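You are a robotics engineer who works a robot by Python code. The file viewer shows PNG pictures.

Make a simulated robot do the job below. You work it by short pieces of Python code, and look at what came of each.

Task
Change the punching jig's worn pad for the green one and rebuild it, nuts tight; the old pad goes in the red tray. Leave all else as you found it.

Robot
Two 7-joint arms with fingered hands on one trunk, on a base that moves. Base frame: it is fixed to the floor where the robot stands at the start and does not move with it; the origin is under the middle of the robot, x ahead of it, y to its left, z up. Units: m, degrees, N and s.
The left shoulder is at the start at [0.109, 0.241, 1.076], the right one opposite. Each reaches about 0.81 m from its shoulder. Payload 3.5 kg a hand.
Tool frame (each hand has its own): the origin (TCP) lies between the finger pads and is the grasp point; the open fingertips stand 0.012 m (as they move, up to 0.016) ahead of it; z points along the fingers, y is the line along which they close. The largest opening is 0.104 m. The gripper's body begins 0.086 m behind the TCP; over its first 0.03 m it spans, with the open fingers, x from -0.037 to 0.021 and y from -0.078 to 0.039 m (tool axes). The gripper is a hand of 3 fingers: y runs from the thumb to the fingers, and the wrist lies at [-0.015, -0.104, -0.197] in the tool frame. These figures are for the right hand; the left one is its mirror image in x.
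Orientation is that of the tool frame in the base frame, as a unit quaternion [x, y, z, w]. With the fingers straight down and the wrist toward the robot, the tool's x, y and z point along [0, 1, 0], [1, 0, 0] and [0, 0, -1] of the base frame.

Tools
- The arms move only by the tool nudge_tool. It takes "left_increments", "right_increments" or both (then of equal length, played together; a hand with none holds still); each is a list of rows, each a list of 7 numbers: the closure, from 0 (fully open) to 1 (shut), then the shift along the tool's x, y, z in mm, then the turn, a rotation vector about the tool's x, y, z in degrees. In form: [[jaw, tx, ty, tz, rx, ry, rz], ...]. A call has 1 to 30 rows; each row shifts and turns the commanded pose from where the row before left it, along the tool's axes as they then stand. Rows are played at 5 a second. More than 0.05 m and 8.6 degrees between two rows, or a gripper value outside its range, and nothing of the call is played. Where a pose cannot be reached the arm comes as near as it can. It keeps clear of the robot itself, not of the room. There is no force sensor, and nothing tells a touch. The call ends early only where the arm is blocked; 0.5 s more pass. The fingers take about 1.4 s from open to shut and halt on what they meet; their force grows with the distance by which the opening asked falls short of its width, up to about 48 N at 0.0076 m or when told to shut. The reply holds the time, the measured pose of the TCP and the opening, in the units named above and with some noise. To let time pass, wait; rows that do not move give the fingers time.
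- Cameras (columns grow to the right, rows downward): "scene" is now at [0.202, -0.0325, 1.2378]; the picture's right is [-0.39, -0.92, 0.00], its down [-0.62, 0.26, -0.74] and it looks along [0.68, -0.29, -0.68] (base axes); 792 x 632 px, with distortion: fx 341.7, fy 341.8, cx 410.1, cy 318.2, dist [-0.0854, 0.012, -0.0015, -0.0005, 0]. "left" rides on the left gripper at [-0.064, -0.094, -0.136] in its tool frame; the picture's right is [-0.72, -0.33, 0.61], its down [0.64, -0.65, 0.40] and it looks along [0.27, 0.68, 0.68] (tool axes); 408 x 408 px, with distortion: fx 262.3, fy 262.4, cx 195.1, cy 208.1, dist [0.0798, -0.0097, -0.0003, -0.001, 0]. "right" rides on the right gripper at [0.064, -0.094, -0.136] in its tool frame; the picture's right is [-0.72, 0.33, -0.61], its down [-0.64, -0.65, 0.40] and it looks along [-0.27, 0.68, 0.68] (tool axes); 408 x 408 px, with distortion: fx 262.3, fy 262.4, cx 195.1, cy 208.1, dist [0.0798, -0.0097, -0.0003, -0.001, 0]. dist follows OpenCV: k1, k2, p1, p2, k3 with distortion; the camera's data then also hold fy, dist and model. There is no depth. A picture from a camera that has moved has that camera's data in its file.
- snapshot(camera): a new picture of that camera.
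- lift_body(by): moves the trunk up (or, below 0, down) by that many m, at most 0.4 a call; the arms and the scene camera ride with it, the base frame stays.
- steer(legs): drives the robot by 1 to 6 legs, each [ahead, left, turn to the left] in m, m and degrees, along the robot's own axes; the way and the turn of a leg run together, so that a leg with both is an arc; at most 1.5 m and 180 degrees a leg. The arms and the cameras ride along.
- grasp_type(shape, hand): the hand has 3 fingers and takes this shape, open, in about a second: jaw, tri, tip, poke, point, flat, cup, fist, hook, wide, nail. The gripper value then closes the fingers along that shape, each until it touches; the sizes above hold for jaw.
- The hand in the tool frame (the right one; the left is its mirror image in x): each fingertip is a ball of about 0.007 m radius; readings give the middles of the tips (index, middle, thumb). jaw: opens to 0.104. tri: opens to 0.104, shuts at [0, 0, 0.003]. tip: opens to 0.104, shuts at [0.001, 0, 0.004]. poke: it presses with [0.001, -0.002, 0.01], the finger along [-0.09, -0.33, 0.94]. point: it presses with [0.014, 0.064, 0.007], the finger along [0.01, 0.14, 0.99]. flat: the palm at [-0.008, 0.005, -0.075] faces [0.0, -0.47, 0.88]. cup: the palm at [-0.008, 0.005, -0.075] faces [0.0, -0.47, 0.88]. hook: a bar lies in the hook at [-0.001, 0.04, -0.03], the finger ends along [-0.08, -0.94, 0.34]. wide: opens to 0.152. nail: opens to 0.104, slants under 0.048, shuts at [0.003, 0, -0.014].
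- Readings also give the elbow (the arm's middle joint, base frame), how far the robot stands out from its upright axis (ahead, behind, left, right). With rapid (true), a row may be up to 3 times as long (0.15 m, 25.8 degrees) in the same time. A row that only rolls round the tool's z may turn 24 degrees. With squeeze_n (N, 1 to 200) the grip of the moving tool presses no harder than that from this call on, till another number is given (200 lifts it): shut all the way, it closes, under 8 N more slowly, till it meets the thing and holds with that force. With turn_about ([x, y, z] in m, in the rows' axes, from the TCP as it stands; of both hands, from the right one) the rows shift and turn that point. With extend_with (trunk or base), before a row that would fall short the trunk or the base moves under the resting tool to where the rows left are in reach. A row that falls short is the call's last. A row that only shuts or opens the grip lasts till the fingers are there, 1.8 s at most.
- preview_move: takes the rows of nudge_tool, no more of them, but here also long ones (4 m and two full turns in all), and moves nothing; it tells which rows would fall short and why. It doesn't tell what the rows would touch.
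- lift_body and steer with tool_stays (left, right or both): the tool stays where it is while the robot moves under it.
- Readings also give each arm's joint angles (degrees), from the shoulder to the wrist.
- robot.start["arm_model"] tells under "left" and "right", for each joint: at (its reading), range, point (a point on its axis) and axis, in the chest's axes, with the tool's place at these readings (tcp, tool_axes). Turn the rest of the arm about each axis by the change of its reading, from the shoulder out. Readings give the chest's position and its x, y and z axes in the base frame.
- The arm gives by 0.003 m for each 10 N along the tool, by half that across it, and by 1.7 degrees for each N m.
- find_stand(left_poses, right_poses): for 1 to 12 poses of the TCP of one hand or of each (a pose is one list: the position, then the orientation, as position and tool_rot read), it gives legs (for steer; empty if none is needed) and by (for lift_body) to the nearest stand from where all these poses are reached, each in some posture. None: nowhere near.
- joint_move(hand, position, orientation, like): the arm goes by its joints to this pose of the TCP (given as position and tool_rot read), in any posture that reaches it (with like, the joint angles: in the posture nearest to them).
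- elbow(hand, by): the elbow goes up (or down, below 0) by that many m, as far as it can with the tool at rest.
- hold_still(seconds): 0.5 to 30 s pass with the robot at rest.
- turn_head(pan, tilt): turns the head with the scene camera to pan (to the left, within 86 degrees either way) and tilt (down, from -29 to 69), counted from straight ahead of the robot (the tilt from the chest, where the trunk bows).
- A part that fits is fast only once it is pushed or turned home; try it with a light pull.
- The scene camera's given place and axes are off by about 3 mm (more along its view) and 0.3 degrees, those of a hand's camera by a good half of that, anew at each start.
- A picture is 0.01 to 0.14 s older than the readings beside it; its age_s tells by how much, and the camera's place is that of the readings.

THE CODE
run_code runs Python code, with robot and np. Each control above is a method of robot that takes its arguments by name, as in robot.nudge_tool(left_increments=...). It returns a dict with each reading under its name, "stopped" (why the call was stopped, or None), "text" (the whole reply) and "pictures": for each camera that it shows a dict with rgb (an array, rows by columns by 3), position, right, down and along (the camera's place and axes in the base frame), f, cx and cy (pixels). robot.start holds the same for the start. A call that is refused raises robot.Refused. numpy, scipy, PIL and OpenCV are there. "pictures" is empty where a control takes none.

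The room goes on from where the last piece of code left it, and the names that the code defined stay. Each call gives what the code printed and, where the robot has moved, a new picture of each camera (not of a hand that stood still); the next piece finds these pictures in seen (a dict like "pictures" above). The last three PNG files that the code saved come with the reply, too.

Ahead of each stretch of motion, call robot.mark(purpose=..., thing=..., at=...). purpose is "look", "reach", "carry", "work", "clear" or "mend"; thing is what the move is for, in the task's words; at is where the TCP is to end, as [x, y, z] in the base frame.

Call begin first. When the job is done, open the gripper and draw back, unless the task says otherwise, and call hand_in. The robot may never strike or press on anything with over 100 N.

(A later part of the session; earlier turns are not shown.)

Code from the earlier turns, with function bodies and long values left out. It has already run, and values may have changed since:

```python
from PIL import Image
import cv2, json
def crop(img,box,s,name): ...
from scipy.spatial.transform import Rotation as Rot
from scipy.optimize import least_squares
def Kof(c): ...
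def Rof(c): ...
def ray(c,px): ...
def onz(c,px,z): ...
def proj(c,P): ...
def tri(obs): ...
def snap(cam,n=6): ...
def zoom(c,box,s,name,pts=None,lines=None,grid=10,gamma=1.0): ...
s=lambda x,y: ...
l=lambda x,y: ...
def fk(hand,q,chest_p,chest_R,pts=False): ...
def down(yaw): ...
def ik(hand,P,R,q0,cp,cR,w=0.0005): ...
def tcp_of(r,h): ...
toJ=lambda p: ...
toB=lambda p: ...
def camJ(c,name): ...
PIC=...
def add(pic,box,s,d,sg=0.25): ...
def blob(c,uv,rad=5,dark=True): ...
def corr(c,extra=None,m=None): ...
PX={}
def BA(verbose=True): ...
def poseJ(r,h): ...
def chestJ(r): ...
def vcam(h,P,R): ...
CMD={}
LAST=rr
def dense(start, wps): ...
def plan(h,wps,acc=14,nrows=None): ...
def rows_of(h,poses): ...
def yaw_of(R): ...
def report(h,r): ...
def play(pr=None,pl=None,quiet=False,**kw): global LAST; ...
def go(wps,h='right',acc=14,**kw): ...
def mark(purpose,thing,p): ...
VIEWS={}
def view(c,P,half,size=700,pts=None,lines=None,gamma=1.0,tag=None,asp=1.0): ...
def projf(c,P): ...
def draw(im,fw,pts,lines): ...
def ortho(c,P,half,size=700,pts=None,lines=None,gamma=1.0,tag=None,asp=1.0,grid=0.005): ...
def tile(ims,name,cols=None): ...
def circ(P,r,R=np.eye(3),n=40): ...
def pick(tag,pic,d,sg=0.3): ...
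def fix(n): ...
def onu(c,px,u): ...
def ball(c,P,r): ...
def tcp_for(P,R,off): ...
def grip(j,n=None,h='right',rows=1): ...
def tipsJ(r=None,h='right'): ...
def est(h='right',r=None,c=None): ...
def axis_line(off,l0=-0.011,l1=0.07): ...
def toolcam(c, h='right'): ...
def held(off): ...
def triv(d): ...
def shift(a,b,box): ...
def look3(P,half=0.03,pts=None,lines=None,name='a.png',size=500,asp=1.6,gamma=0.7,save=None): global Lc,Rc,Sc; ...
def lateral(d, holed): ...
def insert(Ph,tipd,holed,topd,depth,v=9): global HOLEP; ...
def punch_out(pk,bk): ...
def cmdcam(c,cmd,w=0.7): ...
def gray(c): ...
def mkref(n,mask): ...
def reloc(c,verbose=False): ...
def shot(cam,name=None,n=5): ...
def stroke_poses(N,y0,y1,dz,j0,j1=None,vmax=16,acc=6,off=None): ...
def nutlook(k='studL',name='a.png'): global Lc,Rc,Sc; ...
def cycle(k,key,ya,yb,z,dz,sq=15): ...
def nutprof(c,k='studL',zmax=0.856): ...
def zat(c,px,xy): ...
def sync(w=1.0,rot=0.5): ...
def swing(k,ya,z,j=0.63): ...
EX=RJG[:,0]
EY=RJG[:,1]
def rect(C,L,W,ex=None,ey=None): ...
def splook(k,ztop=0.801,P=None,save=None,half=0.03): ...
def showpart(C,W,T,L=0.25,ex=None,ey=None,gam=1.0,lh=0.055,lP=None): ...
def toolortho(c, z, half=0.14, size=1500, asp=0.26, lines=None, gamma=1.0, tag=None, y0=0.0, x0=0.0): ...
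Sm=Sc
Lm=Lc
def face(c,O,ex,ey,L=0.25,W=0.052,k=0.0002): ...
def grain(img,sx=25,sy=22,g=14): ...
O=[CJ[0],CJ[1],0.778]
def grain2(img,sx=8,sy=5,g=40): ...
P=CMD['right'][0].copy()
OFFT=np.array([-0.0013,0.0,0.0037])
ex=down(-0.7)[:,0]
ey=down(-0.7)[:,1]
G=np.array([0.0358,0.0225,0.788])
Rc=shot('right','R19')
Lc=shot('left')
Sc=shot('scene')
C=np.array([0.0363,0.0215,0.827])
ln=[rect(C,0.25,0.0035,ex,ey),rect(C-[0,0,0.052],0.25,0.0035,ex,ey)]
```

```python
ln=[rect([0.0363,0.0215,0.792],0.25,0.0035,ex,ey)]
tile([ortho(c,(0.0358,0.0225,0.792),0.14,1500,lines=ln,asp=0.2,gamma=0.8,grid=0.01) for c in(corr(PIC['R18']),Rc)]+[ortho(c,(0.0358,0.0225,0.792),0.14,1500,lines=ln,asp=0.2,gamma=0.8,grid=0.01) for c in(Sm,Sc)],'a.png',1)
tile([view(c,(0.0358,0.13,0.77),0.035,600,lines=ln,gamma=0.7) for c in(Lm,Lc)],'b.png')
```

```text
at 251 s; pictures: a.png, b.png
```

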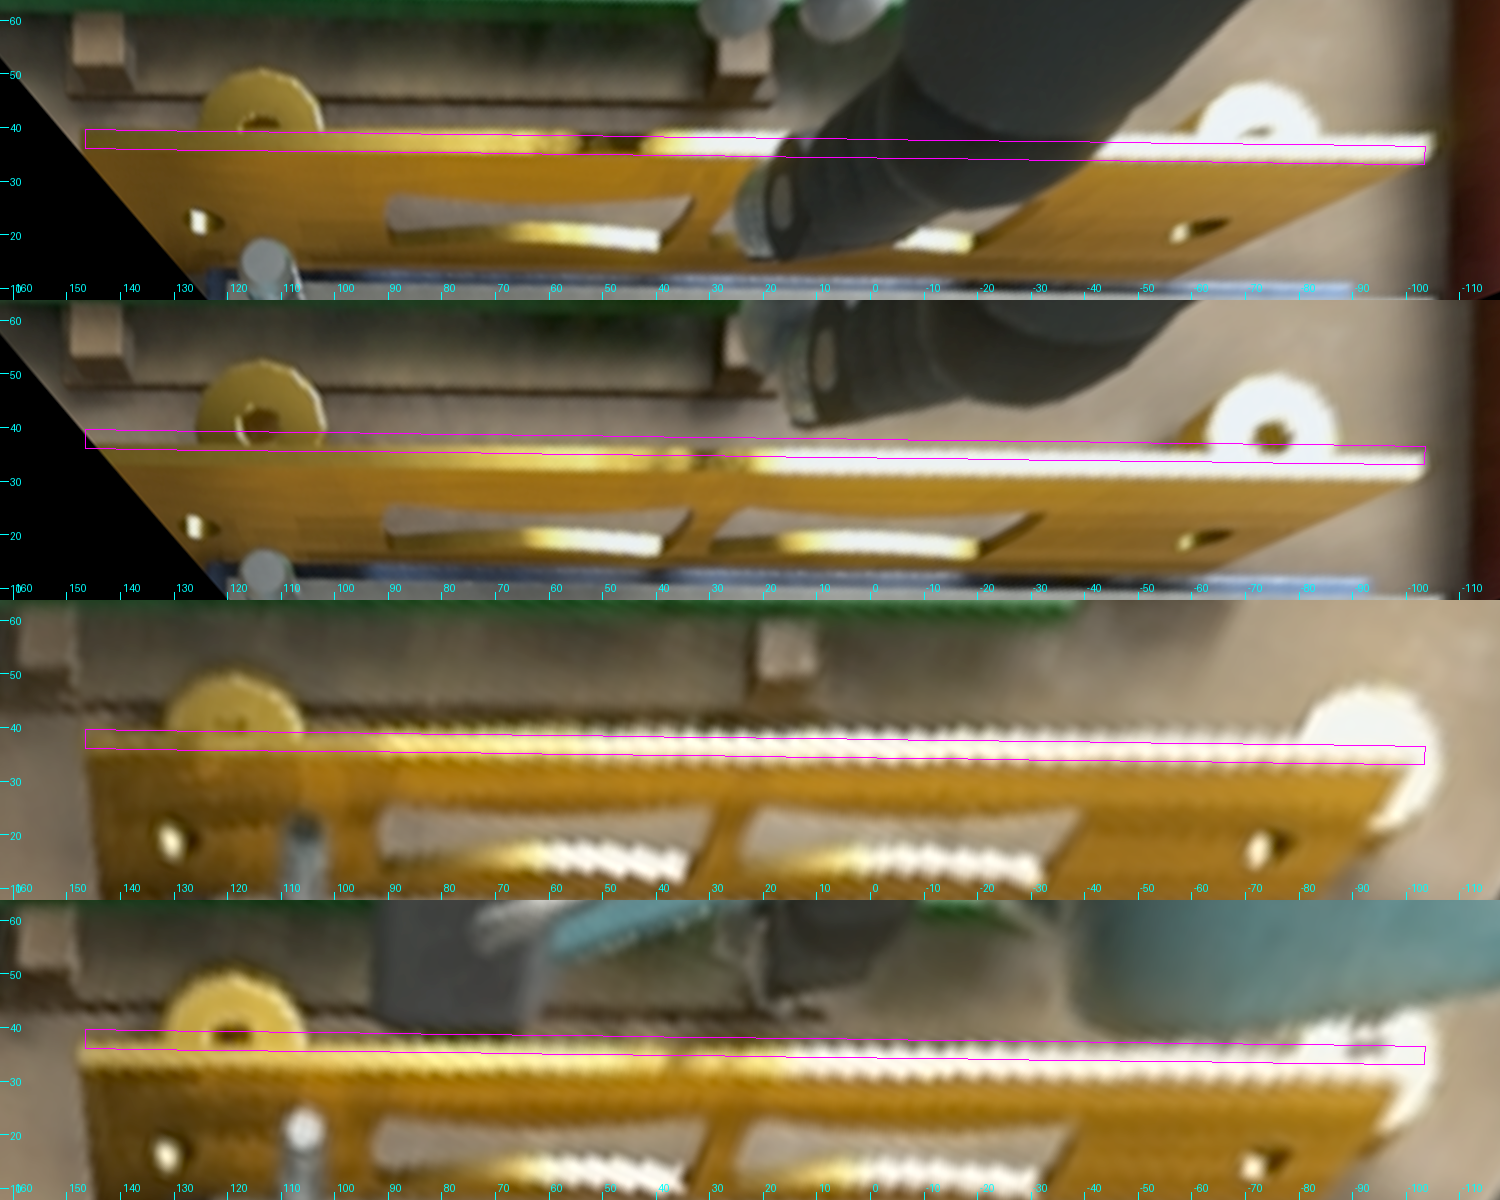

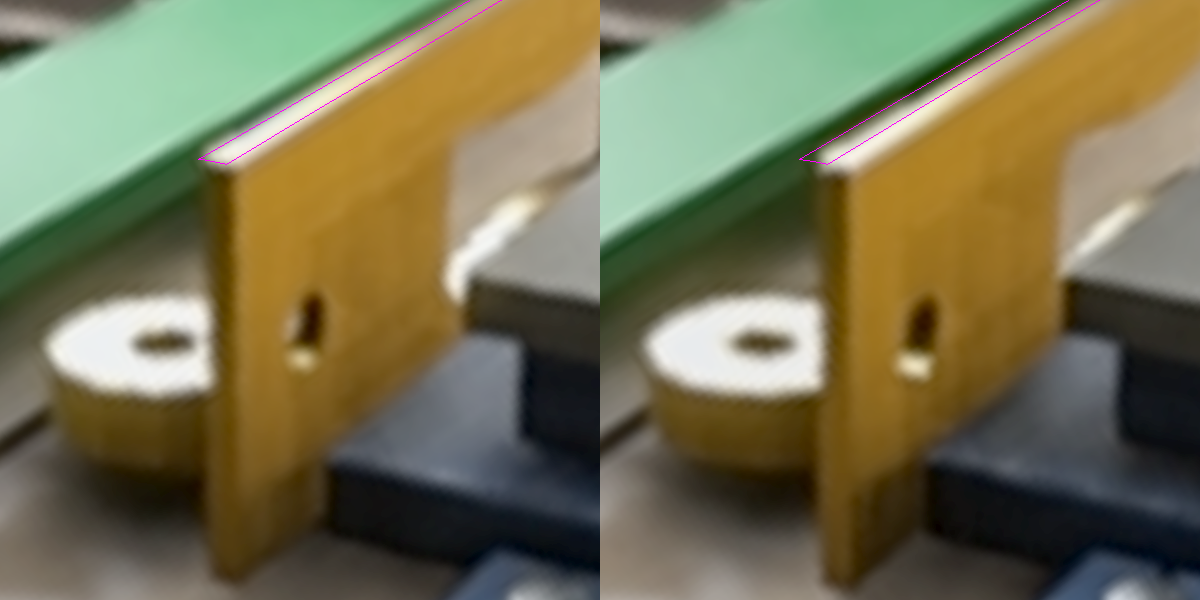

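```python
G=np.array([0.0342,0.0228,0.7872])
mark("mend","yellow plate",G)
P=CMD['right'][0].copy()
go([dict(p=G+[0,0,0.022],jaw=0.84,v=6,r=0.004),dict(p=G+[0,0,0.012],jaw=0.85,v=6,r=0.004),dict(p=G,jaw=0.86,v=8)],acc=6)
grip(1.0,40,rows=4)
Lt0=shot('left');Rt0=shot('right')
go([dict(p=G+[0.0005,0,0.008],v=3)],acc=2)
Rc=shot('right');Lc=shot('left');Sc=shot('scene');print(LAST['right_fingertips']);est(c=Rc['raw'])
ln=[rect([0.0342,0.0215,0.792],0.25,0.004,ex,ey)]
tile([view(c,(0.0358,0.07,0.78),0.055,750,lines=ln,gamma=0.7,asp=1.1) for c in(Lt0,Lc)],'a.png')
tile([view(c,CMD['right'][0],0.05,750,gamma=0.7,asp=0.7) for c in(Rt0,Rc)],'b.png')
```

```text
right t 252.9 cmd [ 34.2  22.8 787.2] yaw -0.7 err [1.  0.5 0.4] [0.16 0.02 0.21] open 0.0154 q [112.0, 36.1, -118.4, 127.2, 41.2, -73.2, 105.6] stopped None
right t 254.4 cmd [ 34.2  22.8 787.2] yaw -0.7 err [ 0.6  0.2 -0.5] [0.16 0.02 0.21] open 0.0001 q [111.9, 36.1, -118.3, 127.1, 41.2, -73.2, 105.6] stopped None
tips [[0.0058, 0.0072, 0.0034], [-0.0121, 0.0075, 0.004], [0.0, -0.0049, 0.0029]]
right t 255.6 cmd [ 34.7  22.8 795.2] yaw -0.7 err [ 1.5 -1.8 -0.4] [0.07 0.09 0.21] open 0.0001 q [112.8, 36.5, -117.6, 127.5, 42.6, -73.4, 104.9] stopped None
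[[0.0058, 0.0072, 0.0034], [-0.0121, 0.0075, 0.004], [0.0, -0.0049, 0.0029]]
read [ 1.5 -1.8 -0.4] fk [ 1.4 -0.5 -0.1] cam [ 0.5 -1.3  0.3] [0.28 0.08 0.15]
at 256 s; pictures: scene, right, a.png, b.png
```

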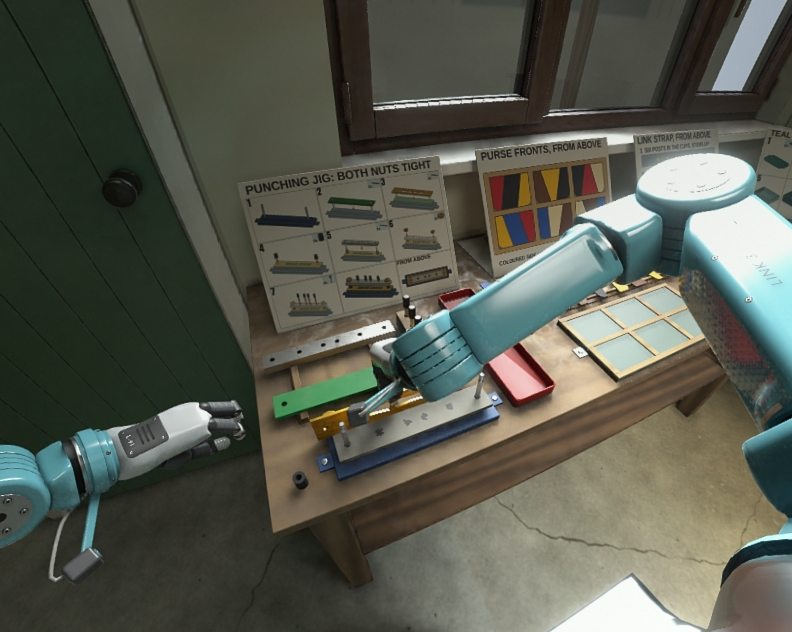

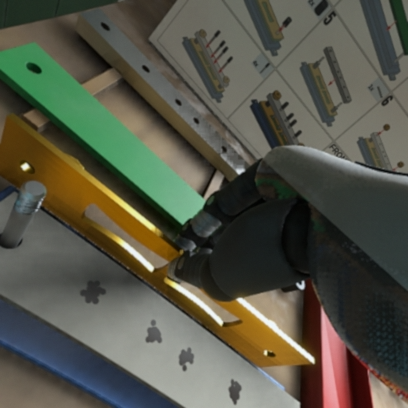

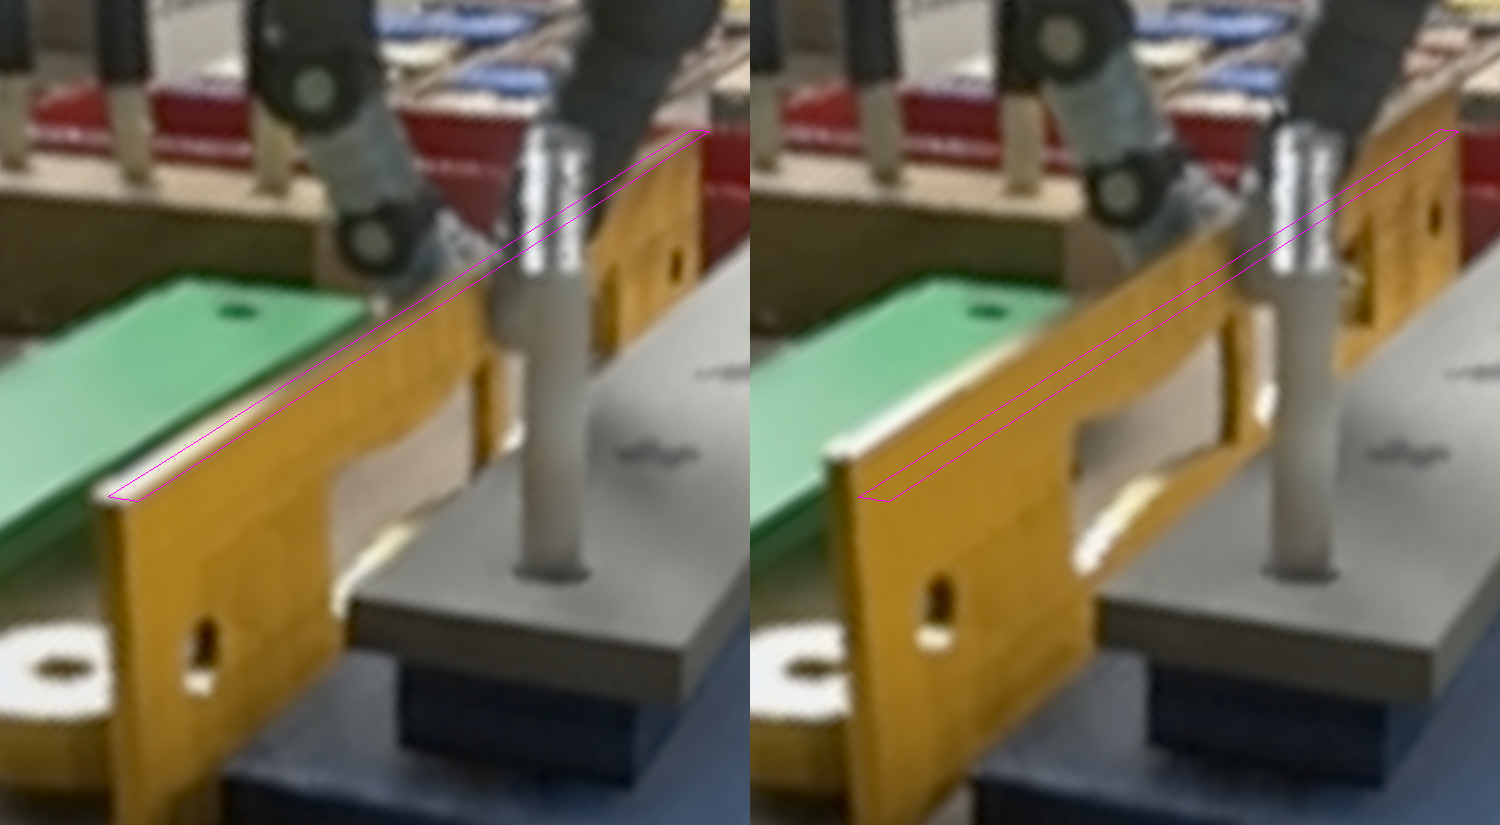

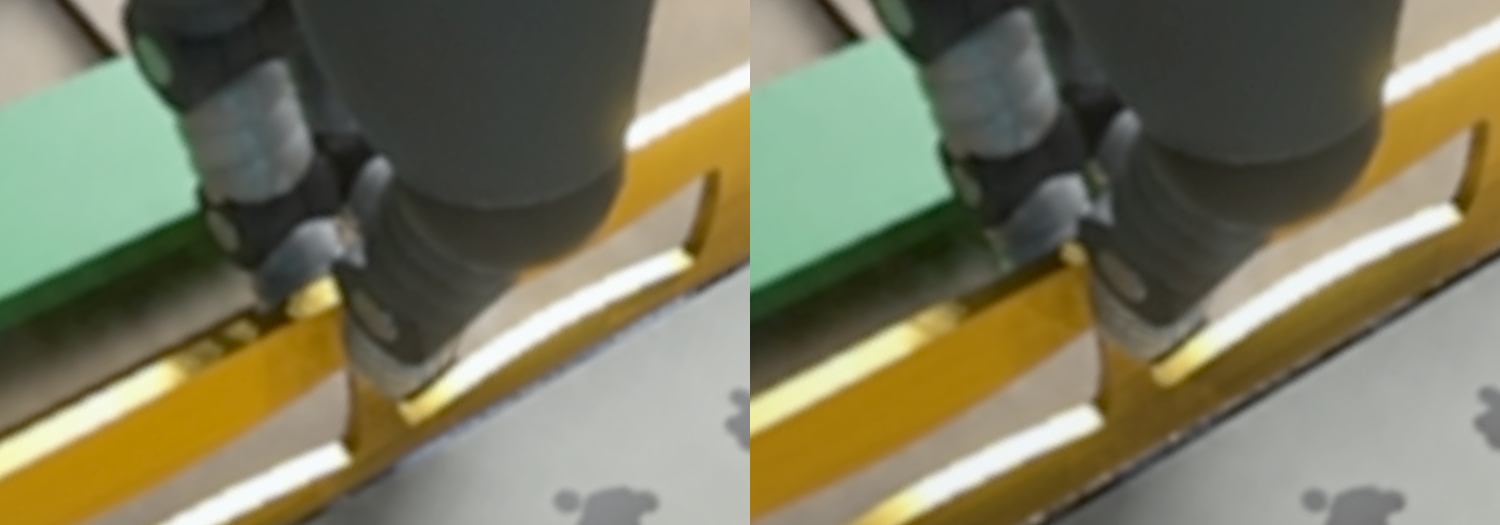

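```python
P=CMD['right'][0].copy()
T=np.array([0.201,0.0818,0.829])
mark("mend","yellow plate",T)
go([dict(p=P+[0.002,0,0.012],v=5,r=0.004),dict(p=[0.044,0.028,0.829],v=8,r=0.012),dict(p=[0.075,0.0818,0.829],v=14,r=0.022),dict(p=T,R=down(-0.2),v=16)],acc=3)
Rc=shot('right','R20');Lc=shot('left');Sc=shot('scene');print(LAST['right_fingertips']);est(c=Rc['raw'])
e0=down(-0.2);bar=[rect([0.2093,0.0805,0.771],0.25,0.032,e0[:,0],e0[:,1])]
view(Rc,(0.2,0.08,0.80),0.125,1500,asp=0.7,lines=bar,gamma=0.7,tag='R').save('a.png')
tile([view(Lc,(0.2,0.03,0.80),0.075,750,lines=bar,gamma=0.7,tag='L',asp=0.8),view(Sc,(0.2,0.08,0.80),0.15,750,lines=bar,gamma=0.7,tag='S',asp=0.8)],'b.png')
```

```text
right t 260.4 cmd [201.   81.8 829. ] yaw -0.2 err [ 0.2 -0.2  0.4] [ 0.07  0.09 -0.29] open 0.0001 q [111.3, 17.7, -109.6, 82.2, 61.5, -60.5, 77.8] stopped None
[[0.0058, 0.0072, 0.0034], [-0.0109, 0.0071, 0.0046], [0.0, -0.0053, 0.0022]]
read [ 0.2 -0.2  0.4] fk [-0.6 -0.2  0.6] cam [1.2 0.7 1.7] [ 0.17  0.2  -0.38]
at 260 s; pictures: scene, right, a.png, b.png
```

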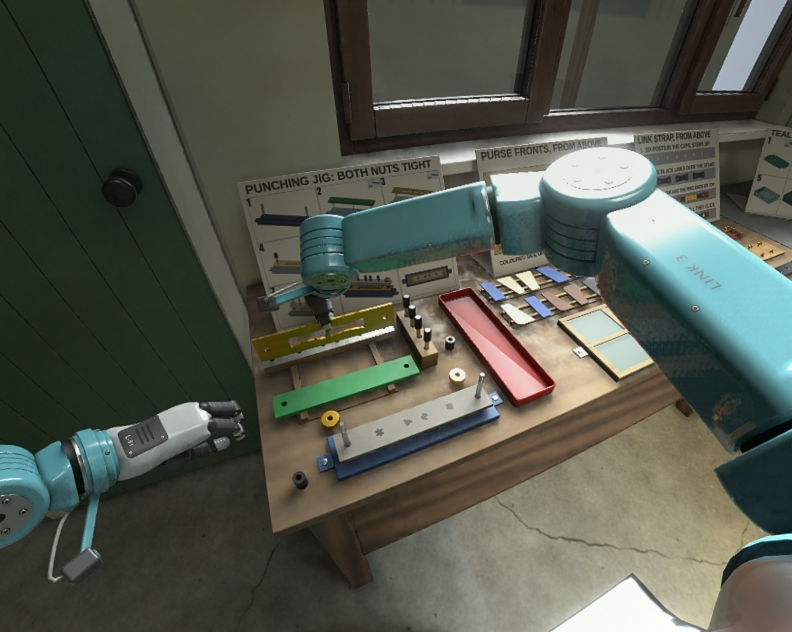

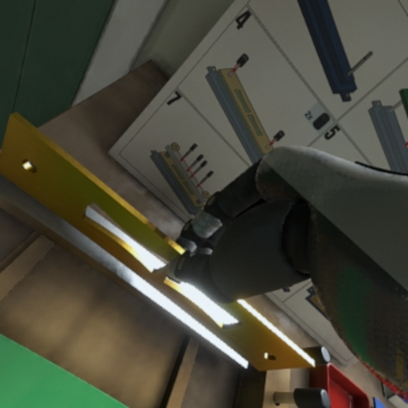

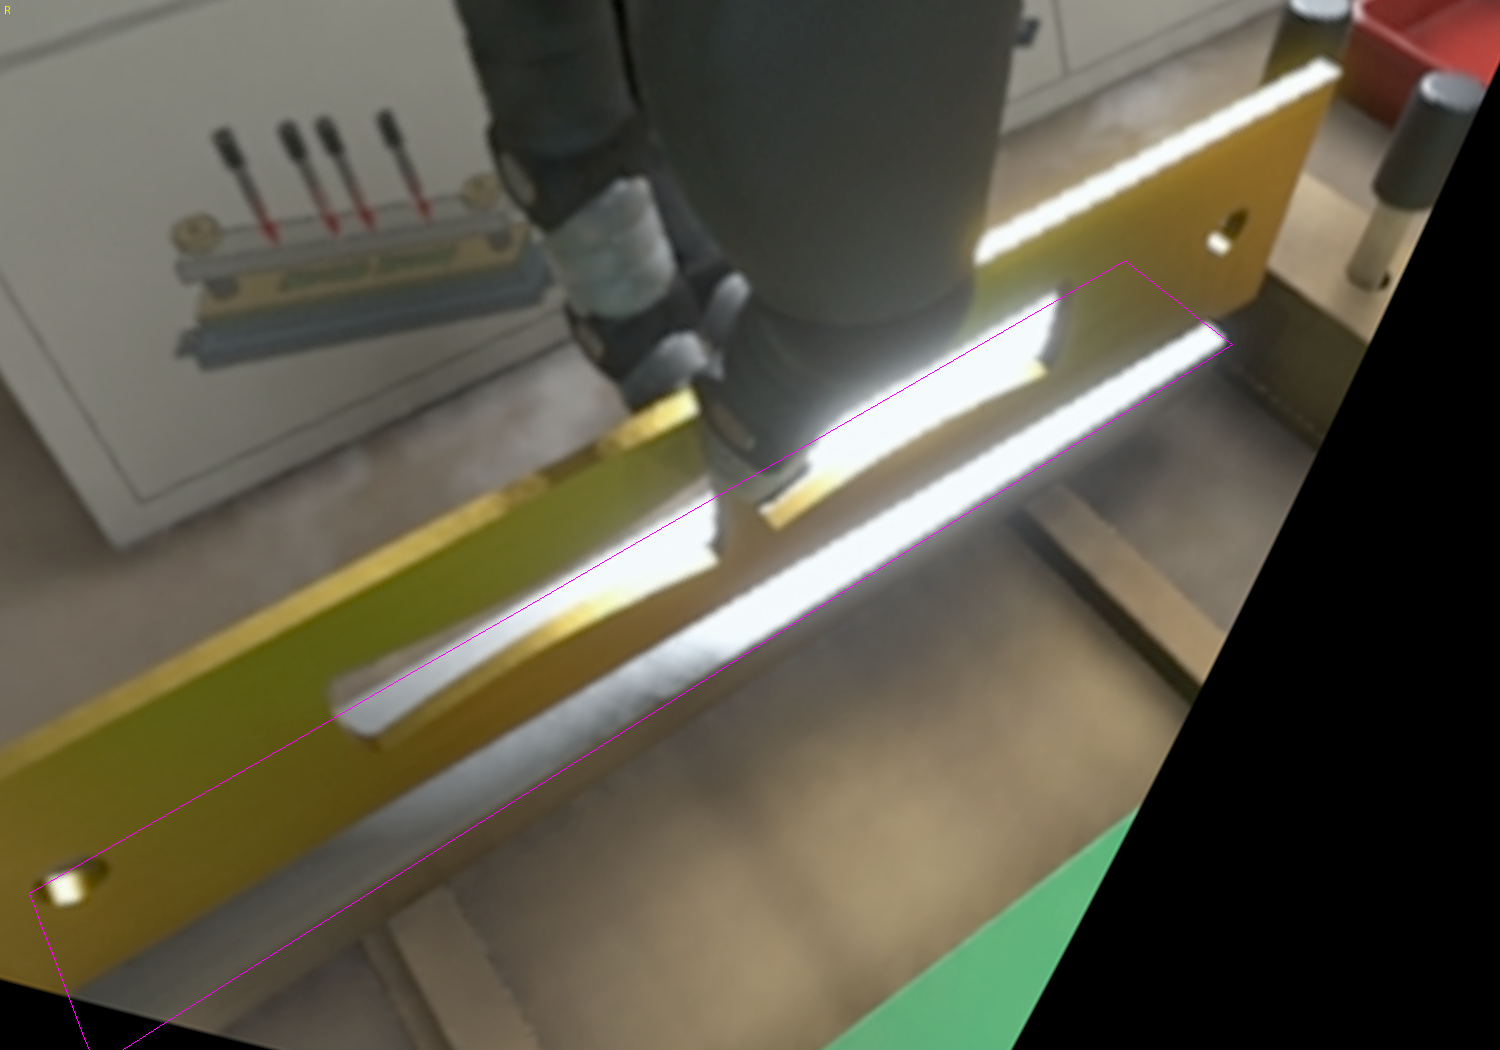

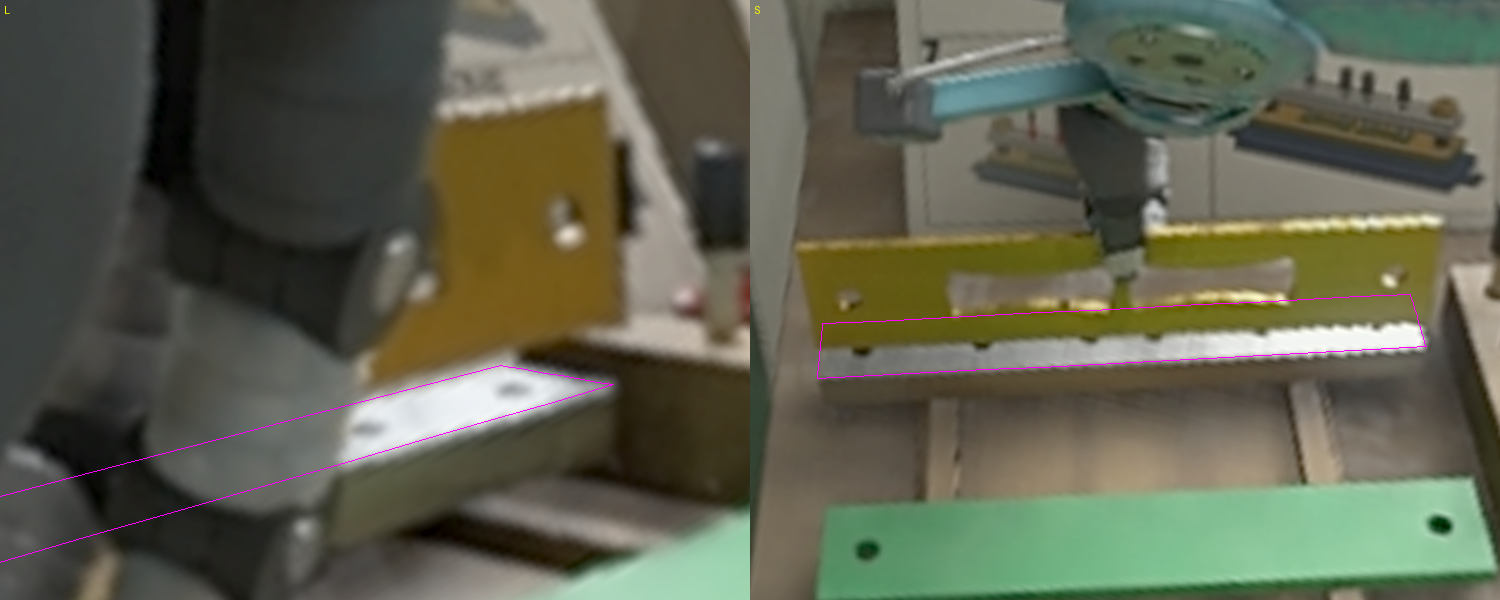

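```python
def fitpose(items,P0_,R0_,sp=0.01,sr=0.1,verbose=True):
    # items: (model point, view tag or camera, xy, sigma)
    it=[(np.array(m,float),)+((VIEWS[t][0],VIEWS[t][1](*xy)) if isinstance(t,str) else (t,np.array(xy)))+(sg,) for m,t,xy,sg in items]
    def f(x):
        R=Rot.from_rotvec(x[3:]).as_matrix()@R0_
        return np.r_[np.concatenate([(projf(c,P0_+x[:3]+R@m)[0]-px)/sg for m,c,px,sg in it]),x[:3]/sp,x[3:]/sr]
    s_=least_squares(f,np.zeros(6),x_scale=1e-3,loss='soft_l1',f_scale=2);x=s_.x;sd=np.sqrt(np.diag(np.linalg.inv(s_.jac.T@s_.jac)))
    if verbose: print('centre',((P0_+x[:3])*1e3).round(1),'turn about v,u,z',np.degrees(x[3:]).round(2),'sd',(sd[:3]*1e3).round(2),np.degrees(sd[3:]).round(2),'res',s_.fun[:-6].round(1))
    return P0_+x[:3],Rot.from_rotvec(x[3:]).as_matrix()@R0_
m=lambda u,z:(0,u,z)
Pp,Rp=fitpose([(m(-.125,.026),'R',(1340,72),.7),(m(-.125,.026),'L',(607,95),.7),(m(-.125,.026),'S',(691,221),.7),(m(-.125,-.026),'R',(1258,298),.7),(m(-.125,-.026),'L',(622,322),.7),(m(-.125,-.026),'S',(680,318),.7),(m(.125,.026),'S',(47,247),.7),(m(.125,-.026),'S',(62,350),.7),(m(-.1078,0),'R',(1228,230),.5),(m(-.1078,0),'L',(565,221),.5),(m(-.1078,0),'S',(644,277),.5),(m(.1078,0),'R',(70,880),.5),(m(.1078,0),'S',(98,300),.5),(m(0,-.026),'R',(765,578),3)],np.array([0.2,0.08,0.807]),np.eye(3))
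for u in(.125,-.125): print((Pp+Rp@m(u,-.026))*1e3,(Pp+Rp@m(u,.026))*1e3)
```

```text
centre [198.7  81.5 809.3] turn about v,u,z [-1.09  4.36 -2.11] sd [0.39 0.41 0.59] [0.4  0.73 0.3 ] res [-0.3 -0.1 -1.4  0.   0.5 -0.7 -0.6 -0.5 -0.7  0.8  0.2  1.3 -1.  -0.   0.6 -0.6 -0.6  1.2 -1.6  0.  -0.7 -1.2  0.1  0.9 -0.2 -1.4 -1.4 -0.2]
[201.2459 205.9818 780.7806] [205.2179 206.897  832.6206]
[192.2226 -43.8032 785.8817] [196.1946 -42.888  837.7217]
at 260 s; pictures: none, as the robot has not moved
```

```python
foot=Pp+Rp@np.array([0.004,0,-0.026])
Rwant=Rot.from_euler('z',-0.2,degrees=True).as_matrix()@Rot.from_euler('y',16,degrees=True).as_matrix()
Rcor=Rwant@Rp.T
F=np.array([0.2015,0.0805,0.7703])
Rh=Rcor@CMD['right'][1];Ph=F+Rcor@(CMD['right'][0]-foot);print(Ph,Rh)
wps=[dict(p=Ph+[0,0,0.007],R=Rh,v=10,r=0.004),dict(p=Ph,v=4)]
print(robot.preview_move(right_increments=rows_of('right',plan('right',wps,acc=4)))['text'])
go(wps,acc=4)
Rc=shot('right');Lc=shot('left');Sc=shot('scene');print(LAST['right_fingertips']);est(c=Rc['raw'])
def platelines(F,al,th=0.004):
    Rw=Rot.from_euler('z',-0.2,degrees=True).as_matrix()@Rot.from_euler('y',90-al,degrees=True).as_matrix()
    return [rect(F+Rw@[-th,0,0.026],0.25,0.052,Rw[:,1],Rw[:,2])]
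def showtip(F,al):
    ln=bar+platelines(F,al)
    view(Rc,(0.205,0.08,0.79),0.125,1300,asp=0.7,lines=ln,gamma=0.7,tag='R').save('a.png')
    tile([view(Lc,(0.205,0.0,0.79),0.05,750,lines=ln,gamma=0.7,tag='L',asp=0.8),view(Sc,(0.2,0.08,0.79),0.15,750,lines=ln,gamma=0.7,tag='S',asp=0.8)],'b.png')
showtip(F+[0,0,0.0007],74)
```

```text
[0.211  0.0804 0.8153] [[-0.0243  0.9791 -0.202 ]
 [ 0.9994  0.0292  0.0211]
 [ 0.0266 -0.2013 -0.9792]]
every row is in reach
right fingertips at the last pose, as now bent (base frame): [[0.875, -0.179, 0.81], [0.872, -0.196, 0.81], [0.862, -0.183, 0.815]]
right t 262.7 cmd [211.   80.4 815.3] yaw 1.7 err [ 0.  -1.7  1.4] [ 0.13  0.02 -0.07] open 0.0001 q [107.6, 13.2, -105.7, 64.2, 79.0, -60.9, 56.0] stopped None
[[0.0058, 0.0072, 0.0034], [-0.0109, 0.0071, 0.0046], [0.0, -0.0053, 0.0022]]
read [ 0.  -1.7  1.4] fk [ 0.6 -1.7  1.6] cam [0.1 0.2 1.6] [ 0.14 -0.07 -0.09]
at 263 s; pictures: scene, right, a.png, b.png
```

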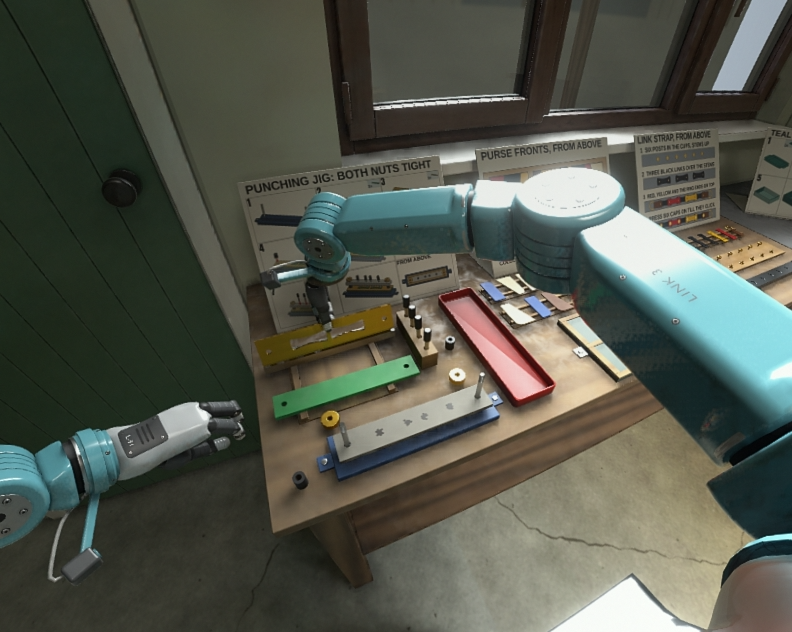

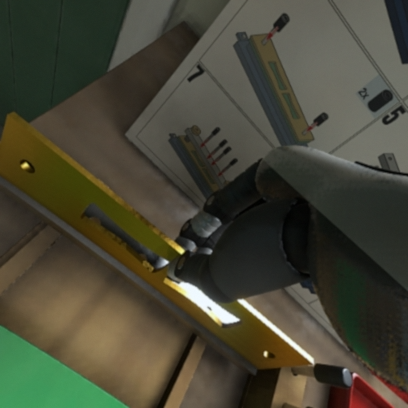

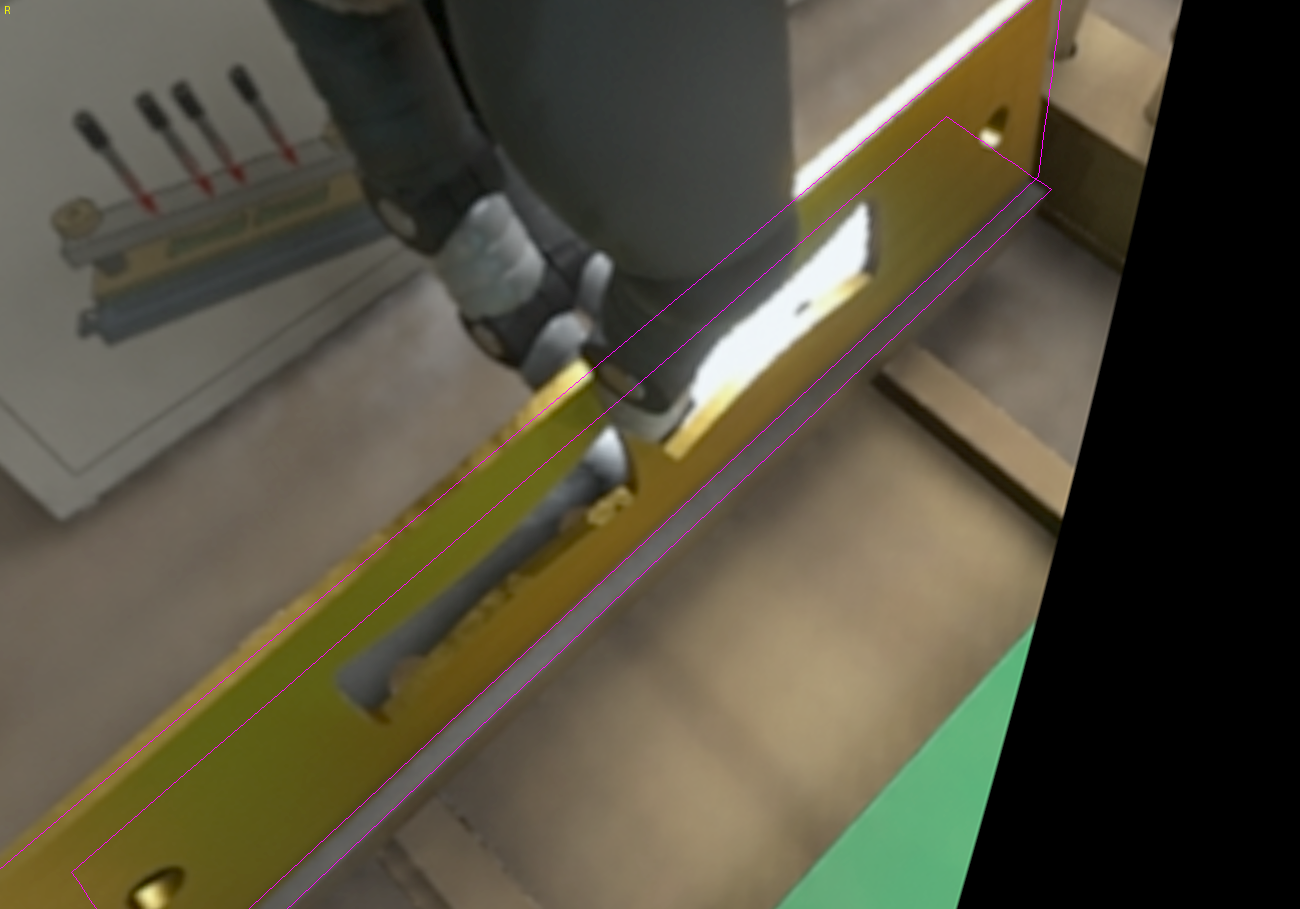

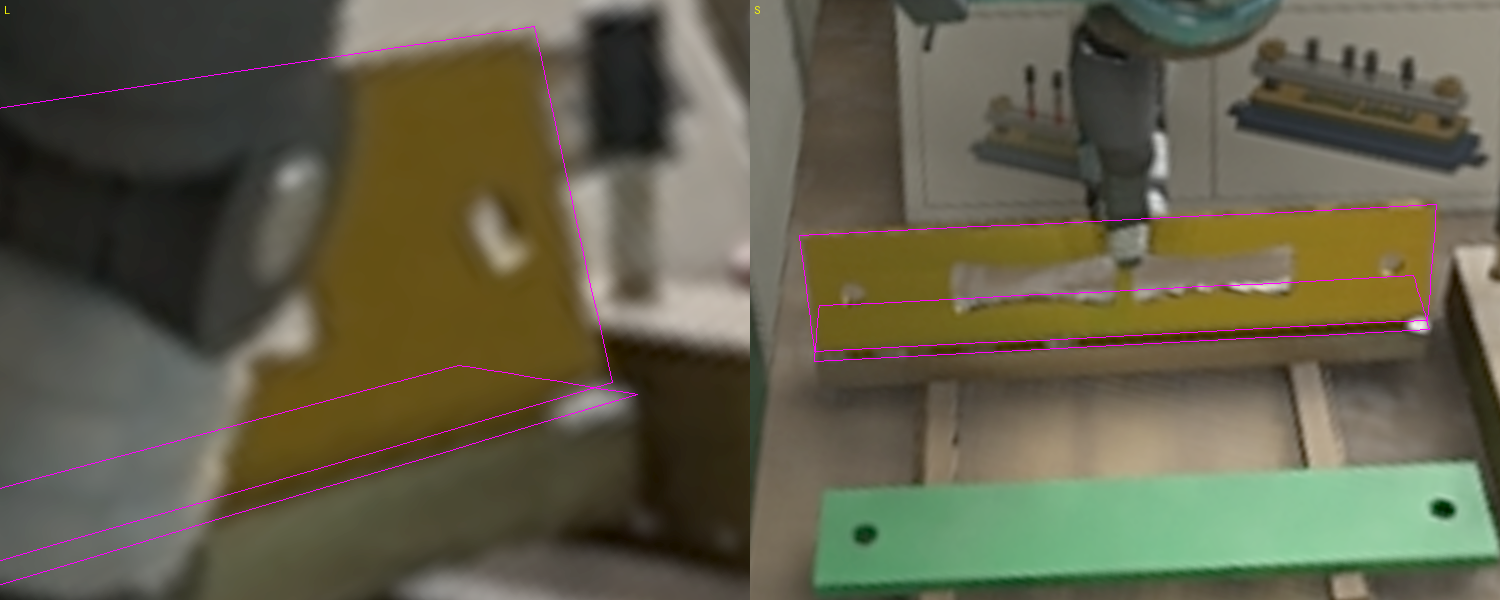

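```python
yf=lambda j:0.0075+0.0515*(1-j)
def poseB(Bv,Bz,j,tau,k=0.0):
    R=Rot.from_euler('z',-0.2+1.9*k,degrees=True).as_matrix()@Rot.from_euler('xy',[1.1*k,tau],degrees=True).as_matrix()@down(0)
    return (np.array([Bv,0.0800,Bz-0.0005])-R@np.array([-0.0022,yf(j),0.004]),R,j)
pp=[poseB(0.2215,0.8100,0.92,11,0.7),poseB(0.2245,0.8092,0.87,10,0.4),poseB(0.2272,0.8083,0.82,8.7,0.1),poseB(0.2298,0.8074,0.77,7.4),poseB(0.2323,0.8064,0.72,6),poseB(0.2347,0.8053,0.67,4.7),poseB(0.2370,0.8042,0.62,3.3),poseB(0.2388,0.8032,0.58,2)]
print(np.array(rows_of('right',pp)).round(2))
play(pp)
Rc=shot('right');Lc=shot('left');Sc=shot('scene');print(LAST['right_fingertips']);est(c=Rc['raw'])
F=np.array([0.2025,0.0805,0.771]);showtip(F,50)
```

```text
[[ 0.92  1.55 -0.24 -0.31 -0.63 -0.67  0.55]
 [ 0.87  0.09  0.48  0.47 -1.01 -0.23  0.55]
 [ 0.82  0.15  0.18  0.81 -1.3  -0.24  0.56]
 [ 0.77  0.07  0.05  0.94 -1.3  -0.08  0.19]
 [ 0.72  0.01 -0.06  1.21 -1.4   0.   -0.  ]
 [ 0.67  0.01 -0.16  1.4  -1.3   0.    0.  ]
 [ 0.62  0.01 -0.28  1.57 -1.4  -0.   -0.  ]
 [ 0.58  0.01 -0.29  1.56 -1.3   0.   -0.  ]]
right t 264.7 cmd [209.8  82.3 807.7] yaw -0.2 err [ 0.4 -0.9  0.1] [ 0.02  0.2  -0.13] open 0.0478 q [109.1, 15.2, -111.3, 75.7, 64.3, -57.2, 74.1] stopped None
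[[0.0062, 0.0342, 0.0036], [-0.0107, 0.0328, 0.0031], [-0.0001, -0.0288, 0.0027]]
read [ 0.4 -0.9  0.1] fk [-0.3 -0.9 -0.6] cam [-0.6 -0.2  0.5] [ 0.07  0.12 -0.14]
at 265 s; pictures: scene, right, a.png, b.png
```

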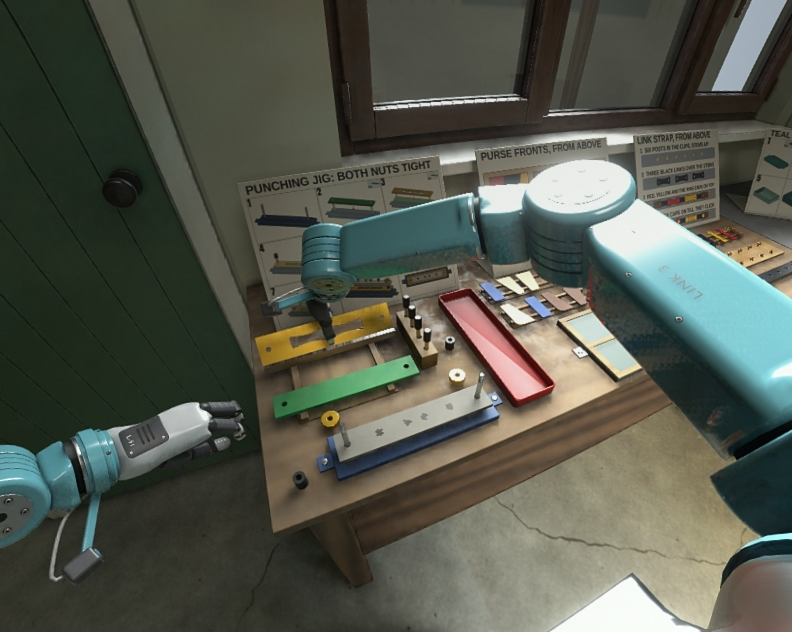

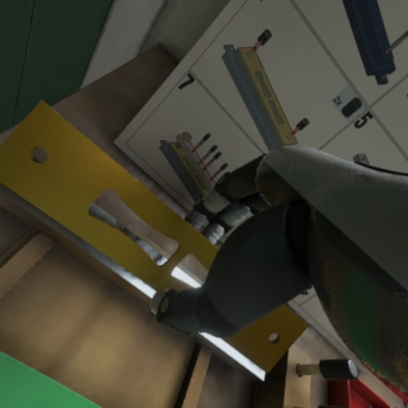

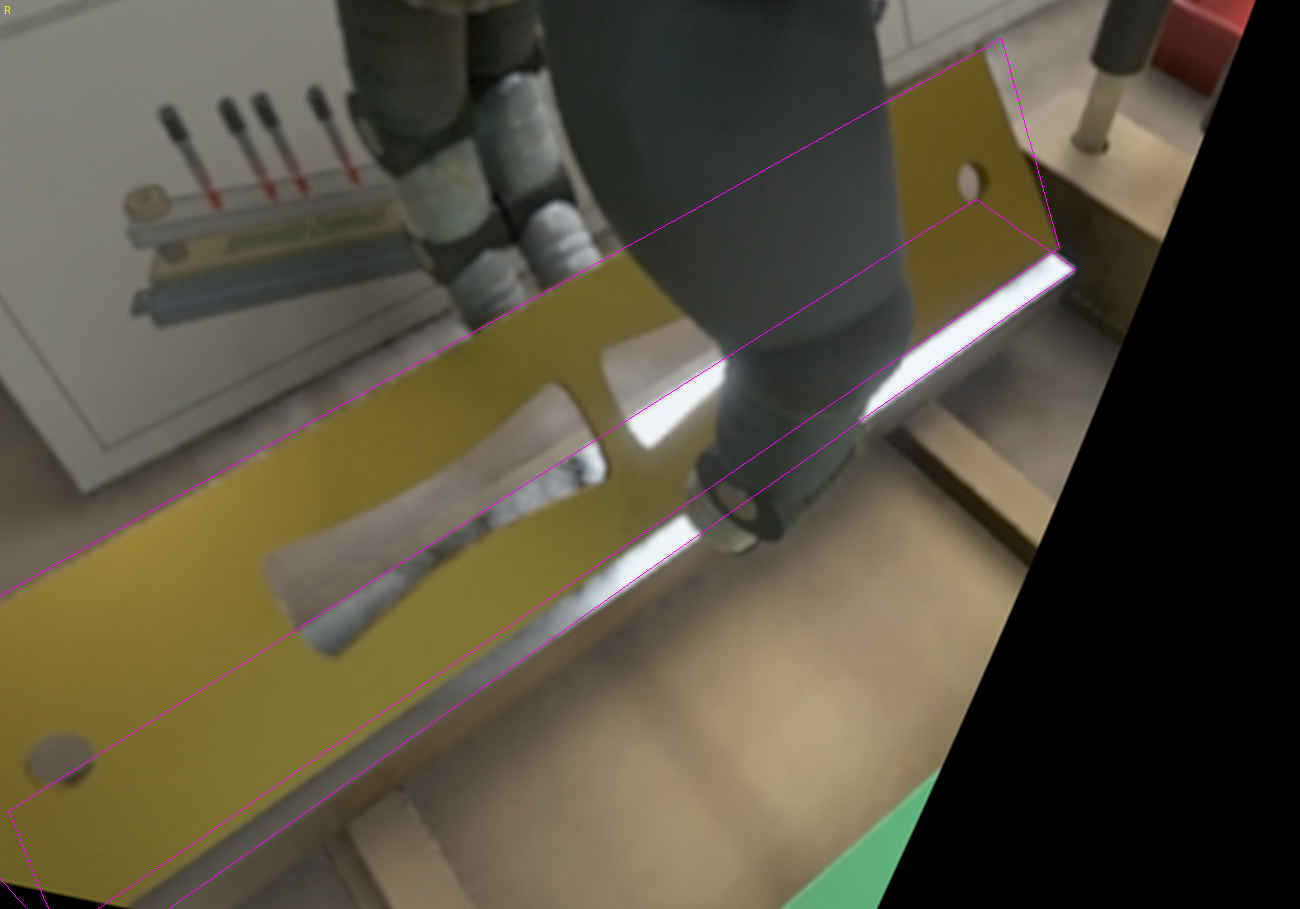

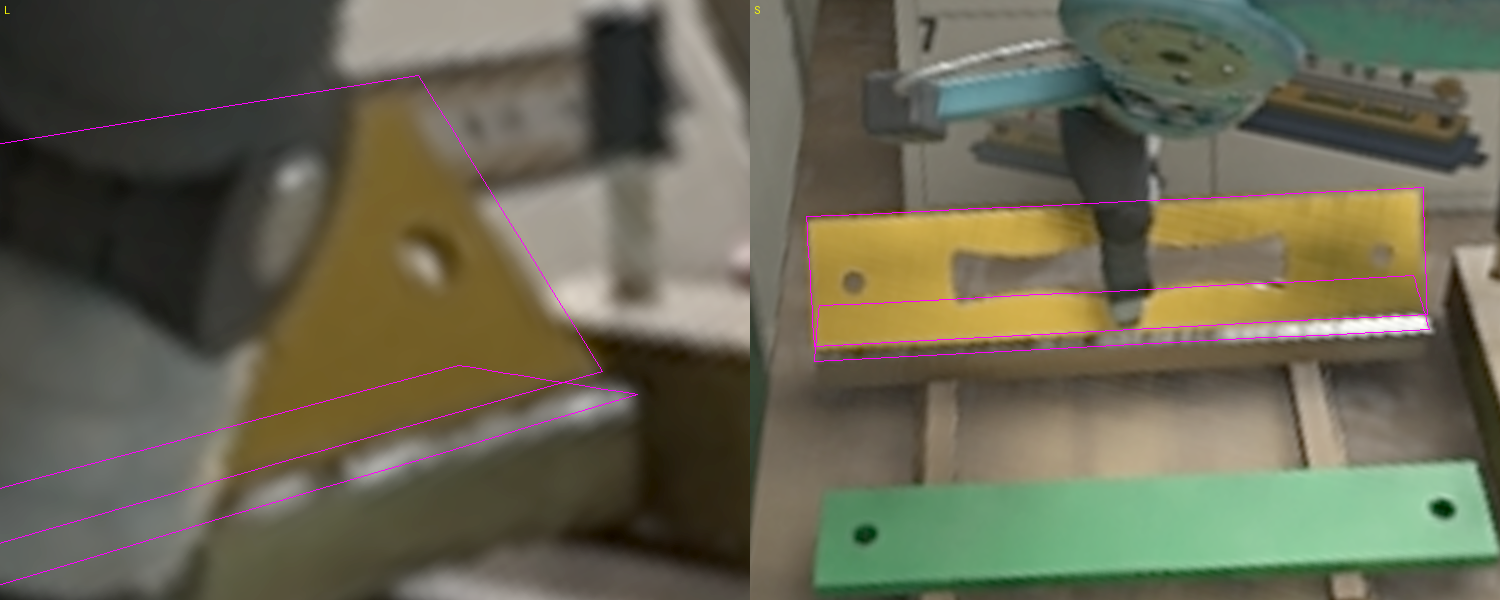

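```python
pp=[poseB(0.2388,0.8032-0.018*(k+1)/4,0.58-0.04*(k+1),2-0.5*(k+1)) for k in range(4)]
play(pp)
Rc=shot('right');Lc=shot('left');Sc=shot('scene');print(LAST['right_fingertips']);est(c=Rc['raw'])
showtip(F,30)
```

```text
right t 265.9 cmd [201.4  82.3 788.7] yaw -0.2 err [ 0.6 -1.2  0.3] [-0.1   0.23 -0.13] open 0.0581 q [107.6, 16.1, -112.6, 79.4, 58.2, -56.8, 80.0] stopped None
[[0.0055, 0.0365, 0.004], [-0.0105, 0.0364, 0.0028], [-0.0001, -0.037, 0.0026]]
read [ 0.6 -1.2  0.3] fk [-0.1 -1.4  0.7] cam [ 0.3 -0.7  0.9] [-0.03  0.18 -0.04]
at 266 s; pictures: scene, right, a.png, b.png
```

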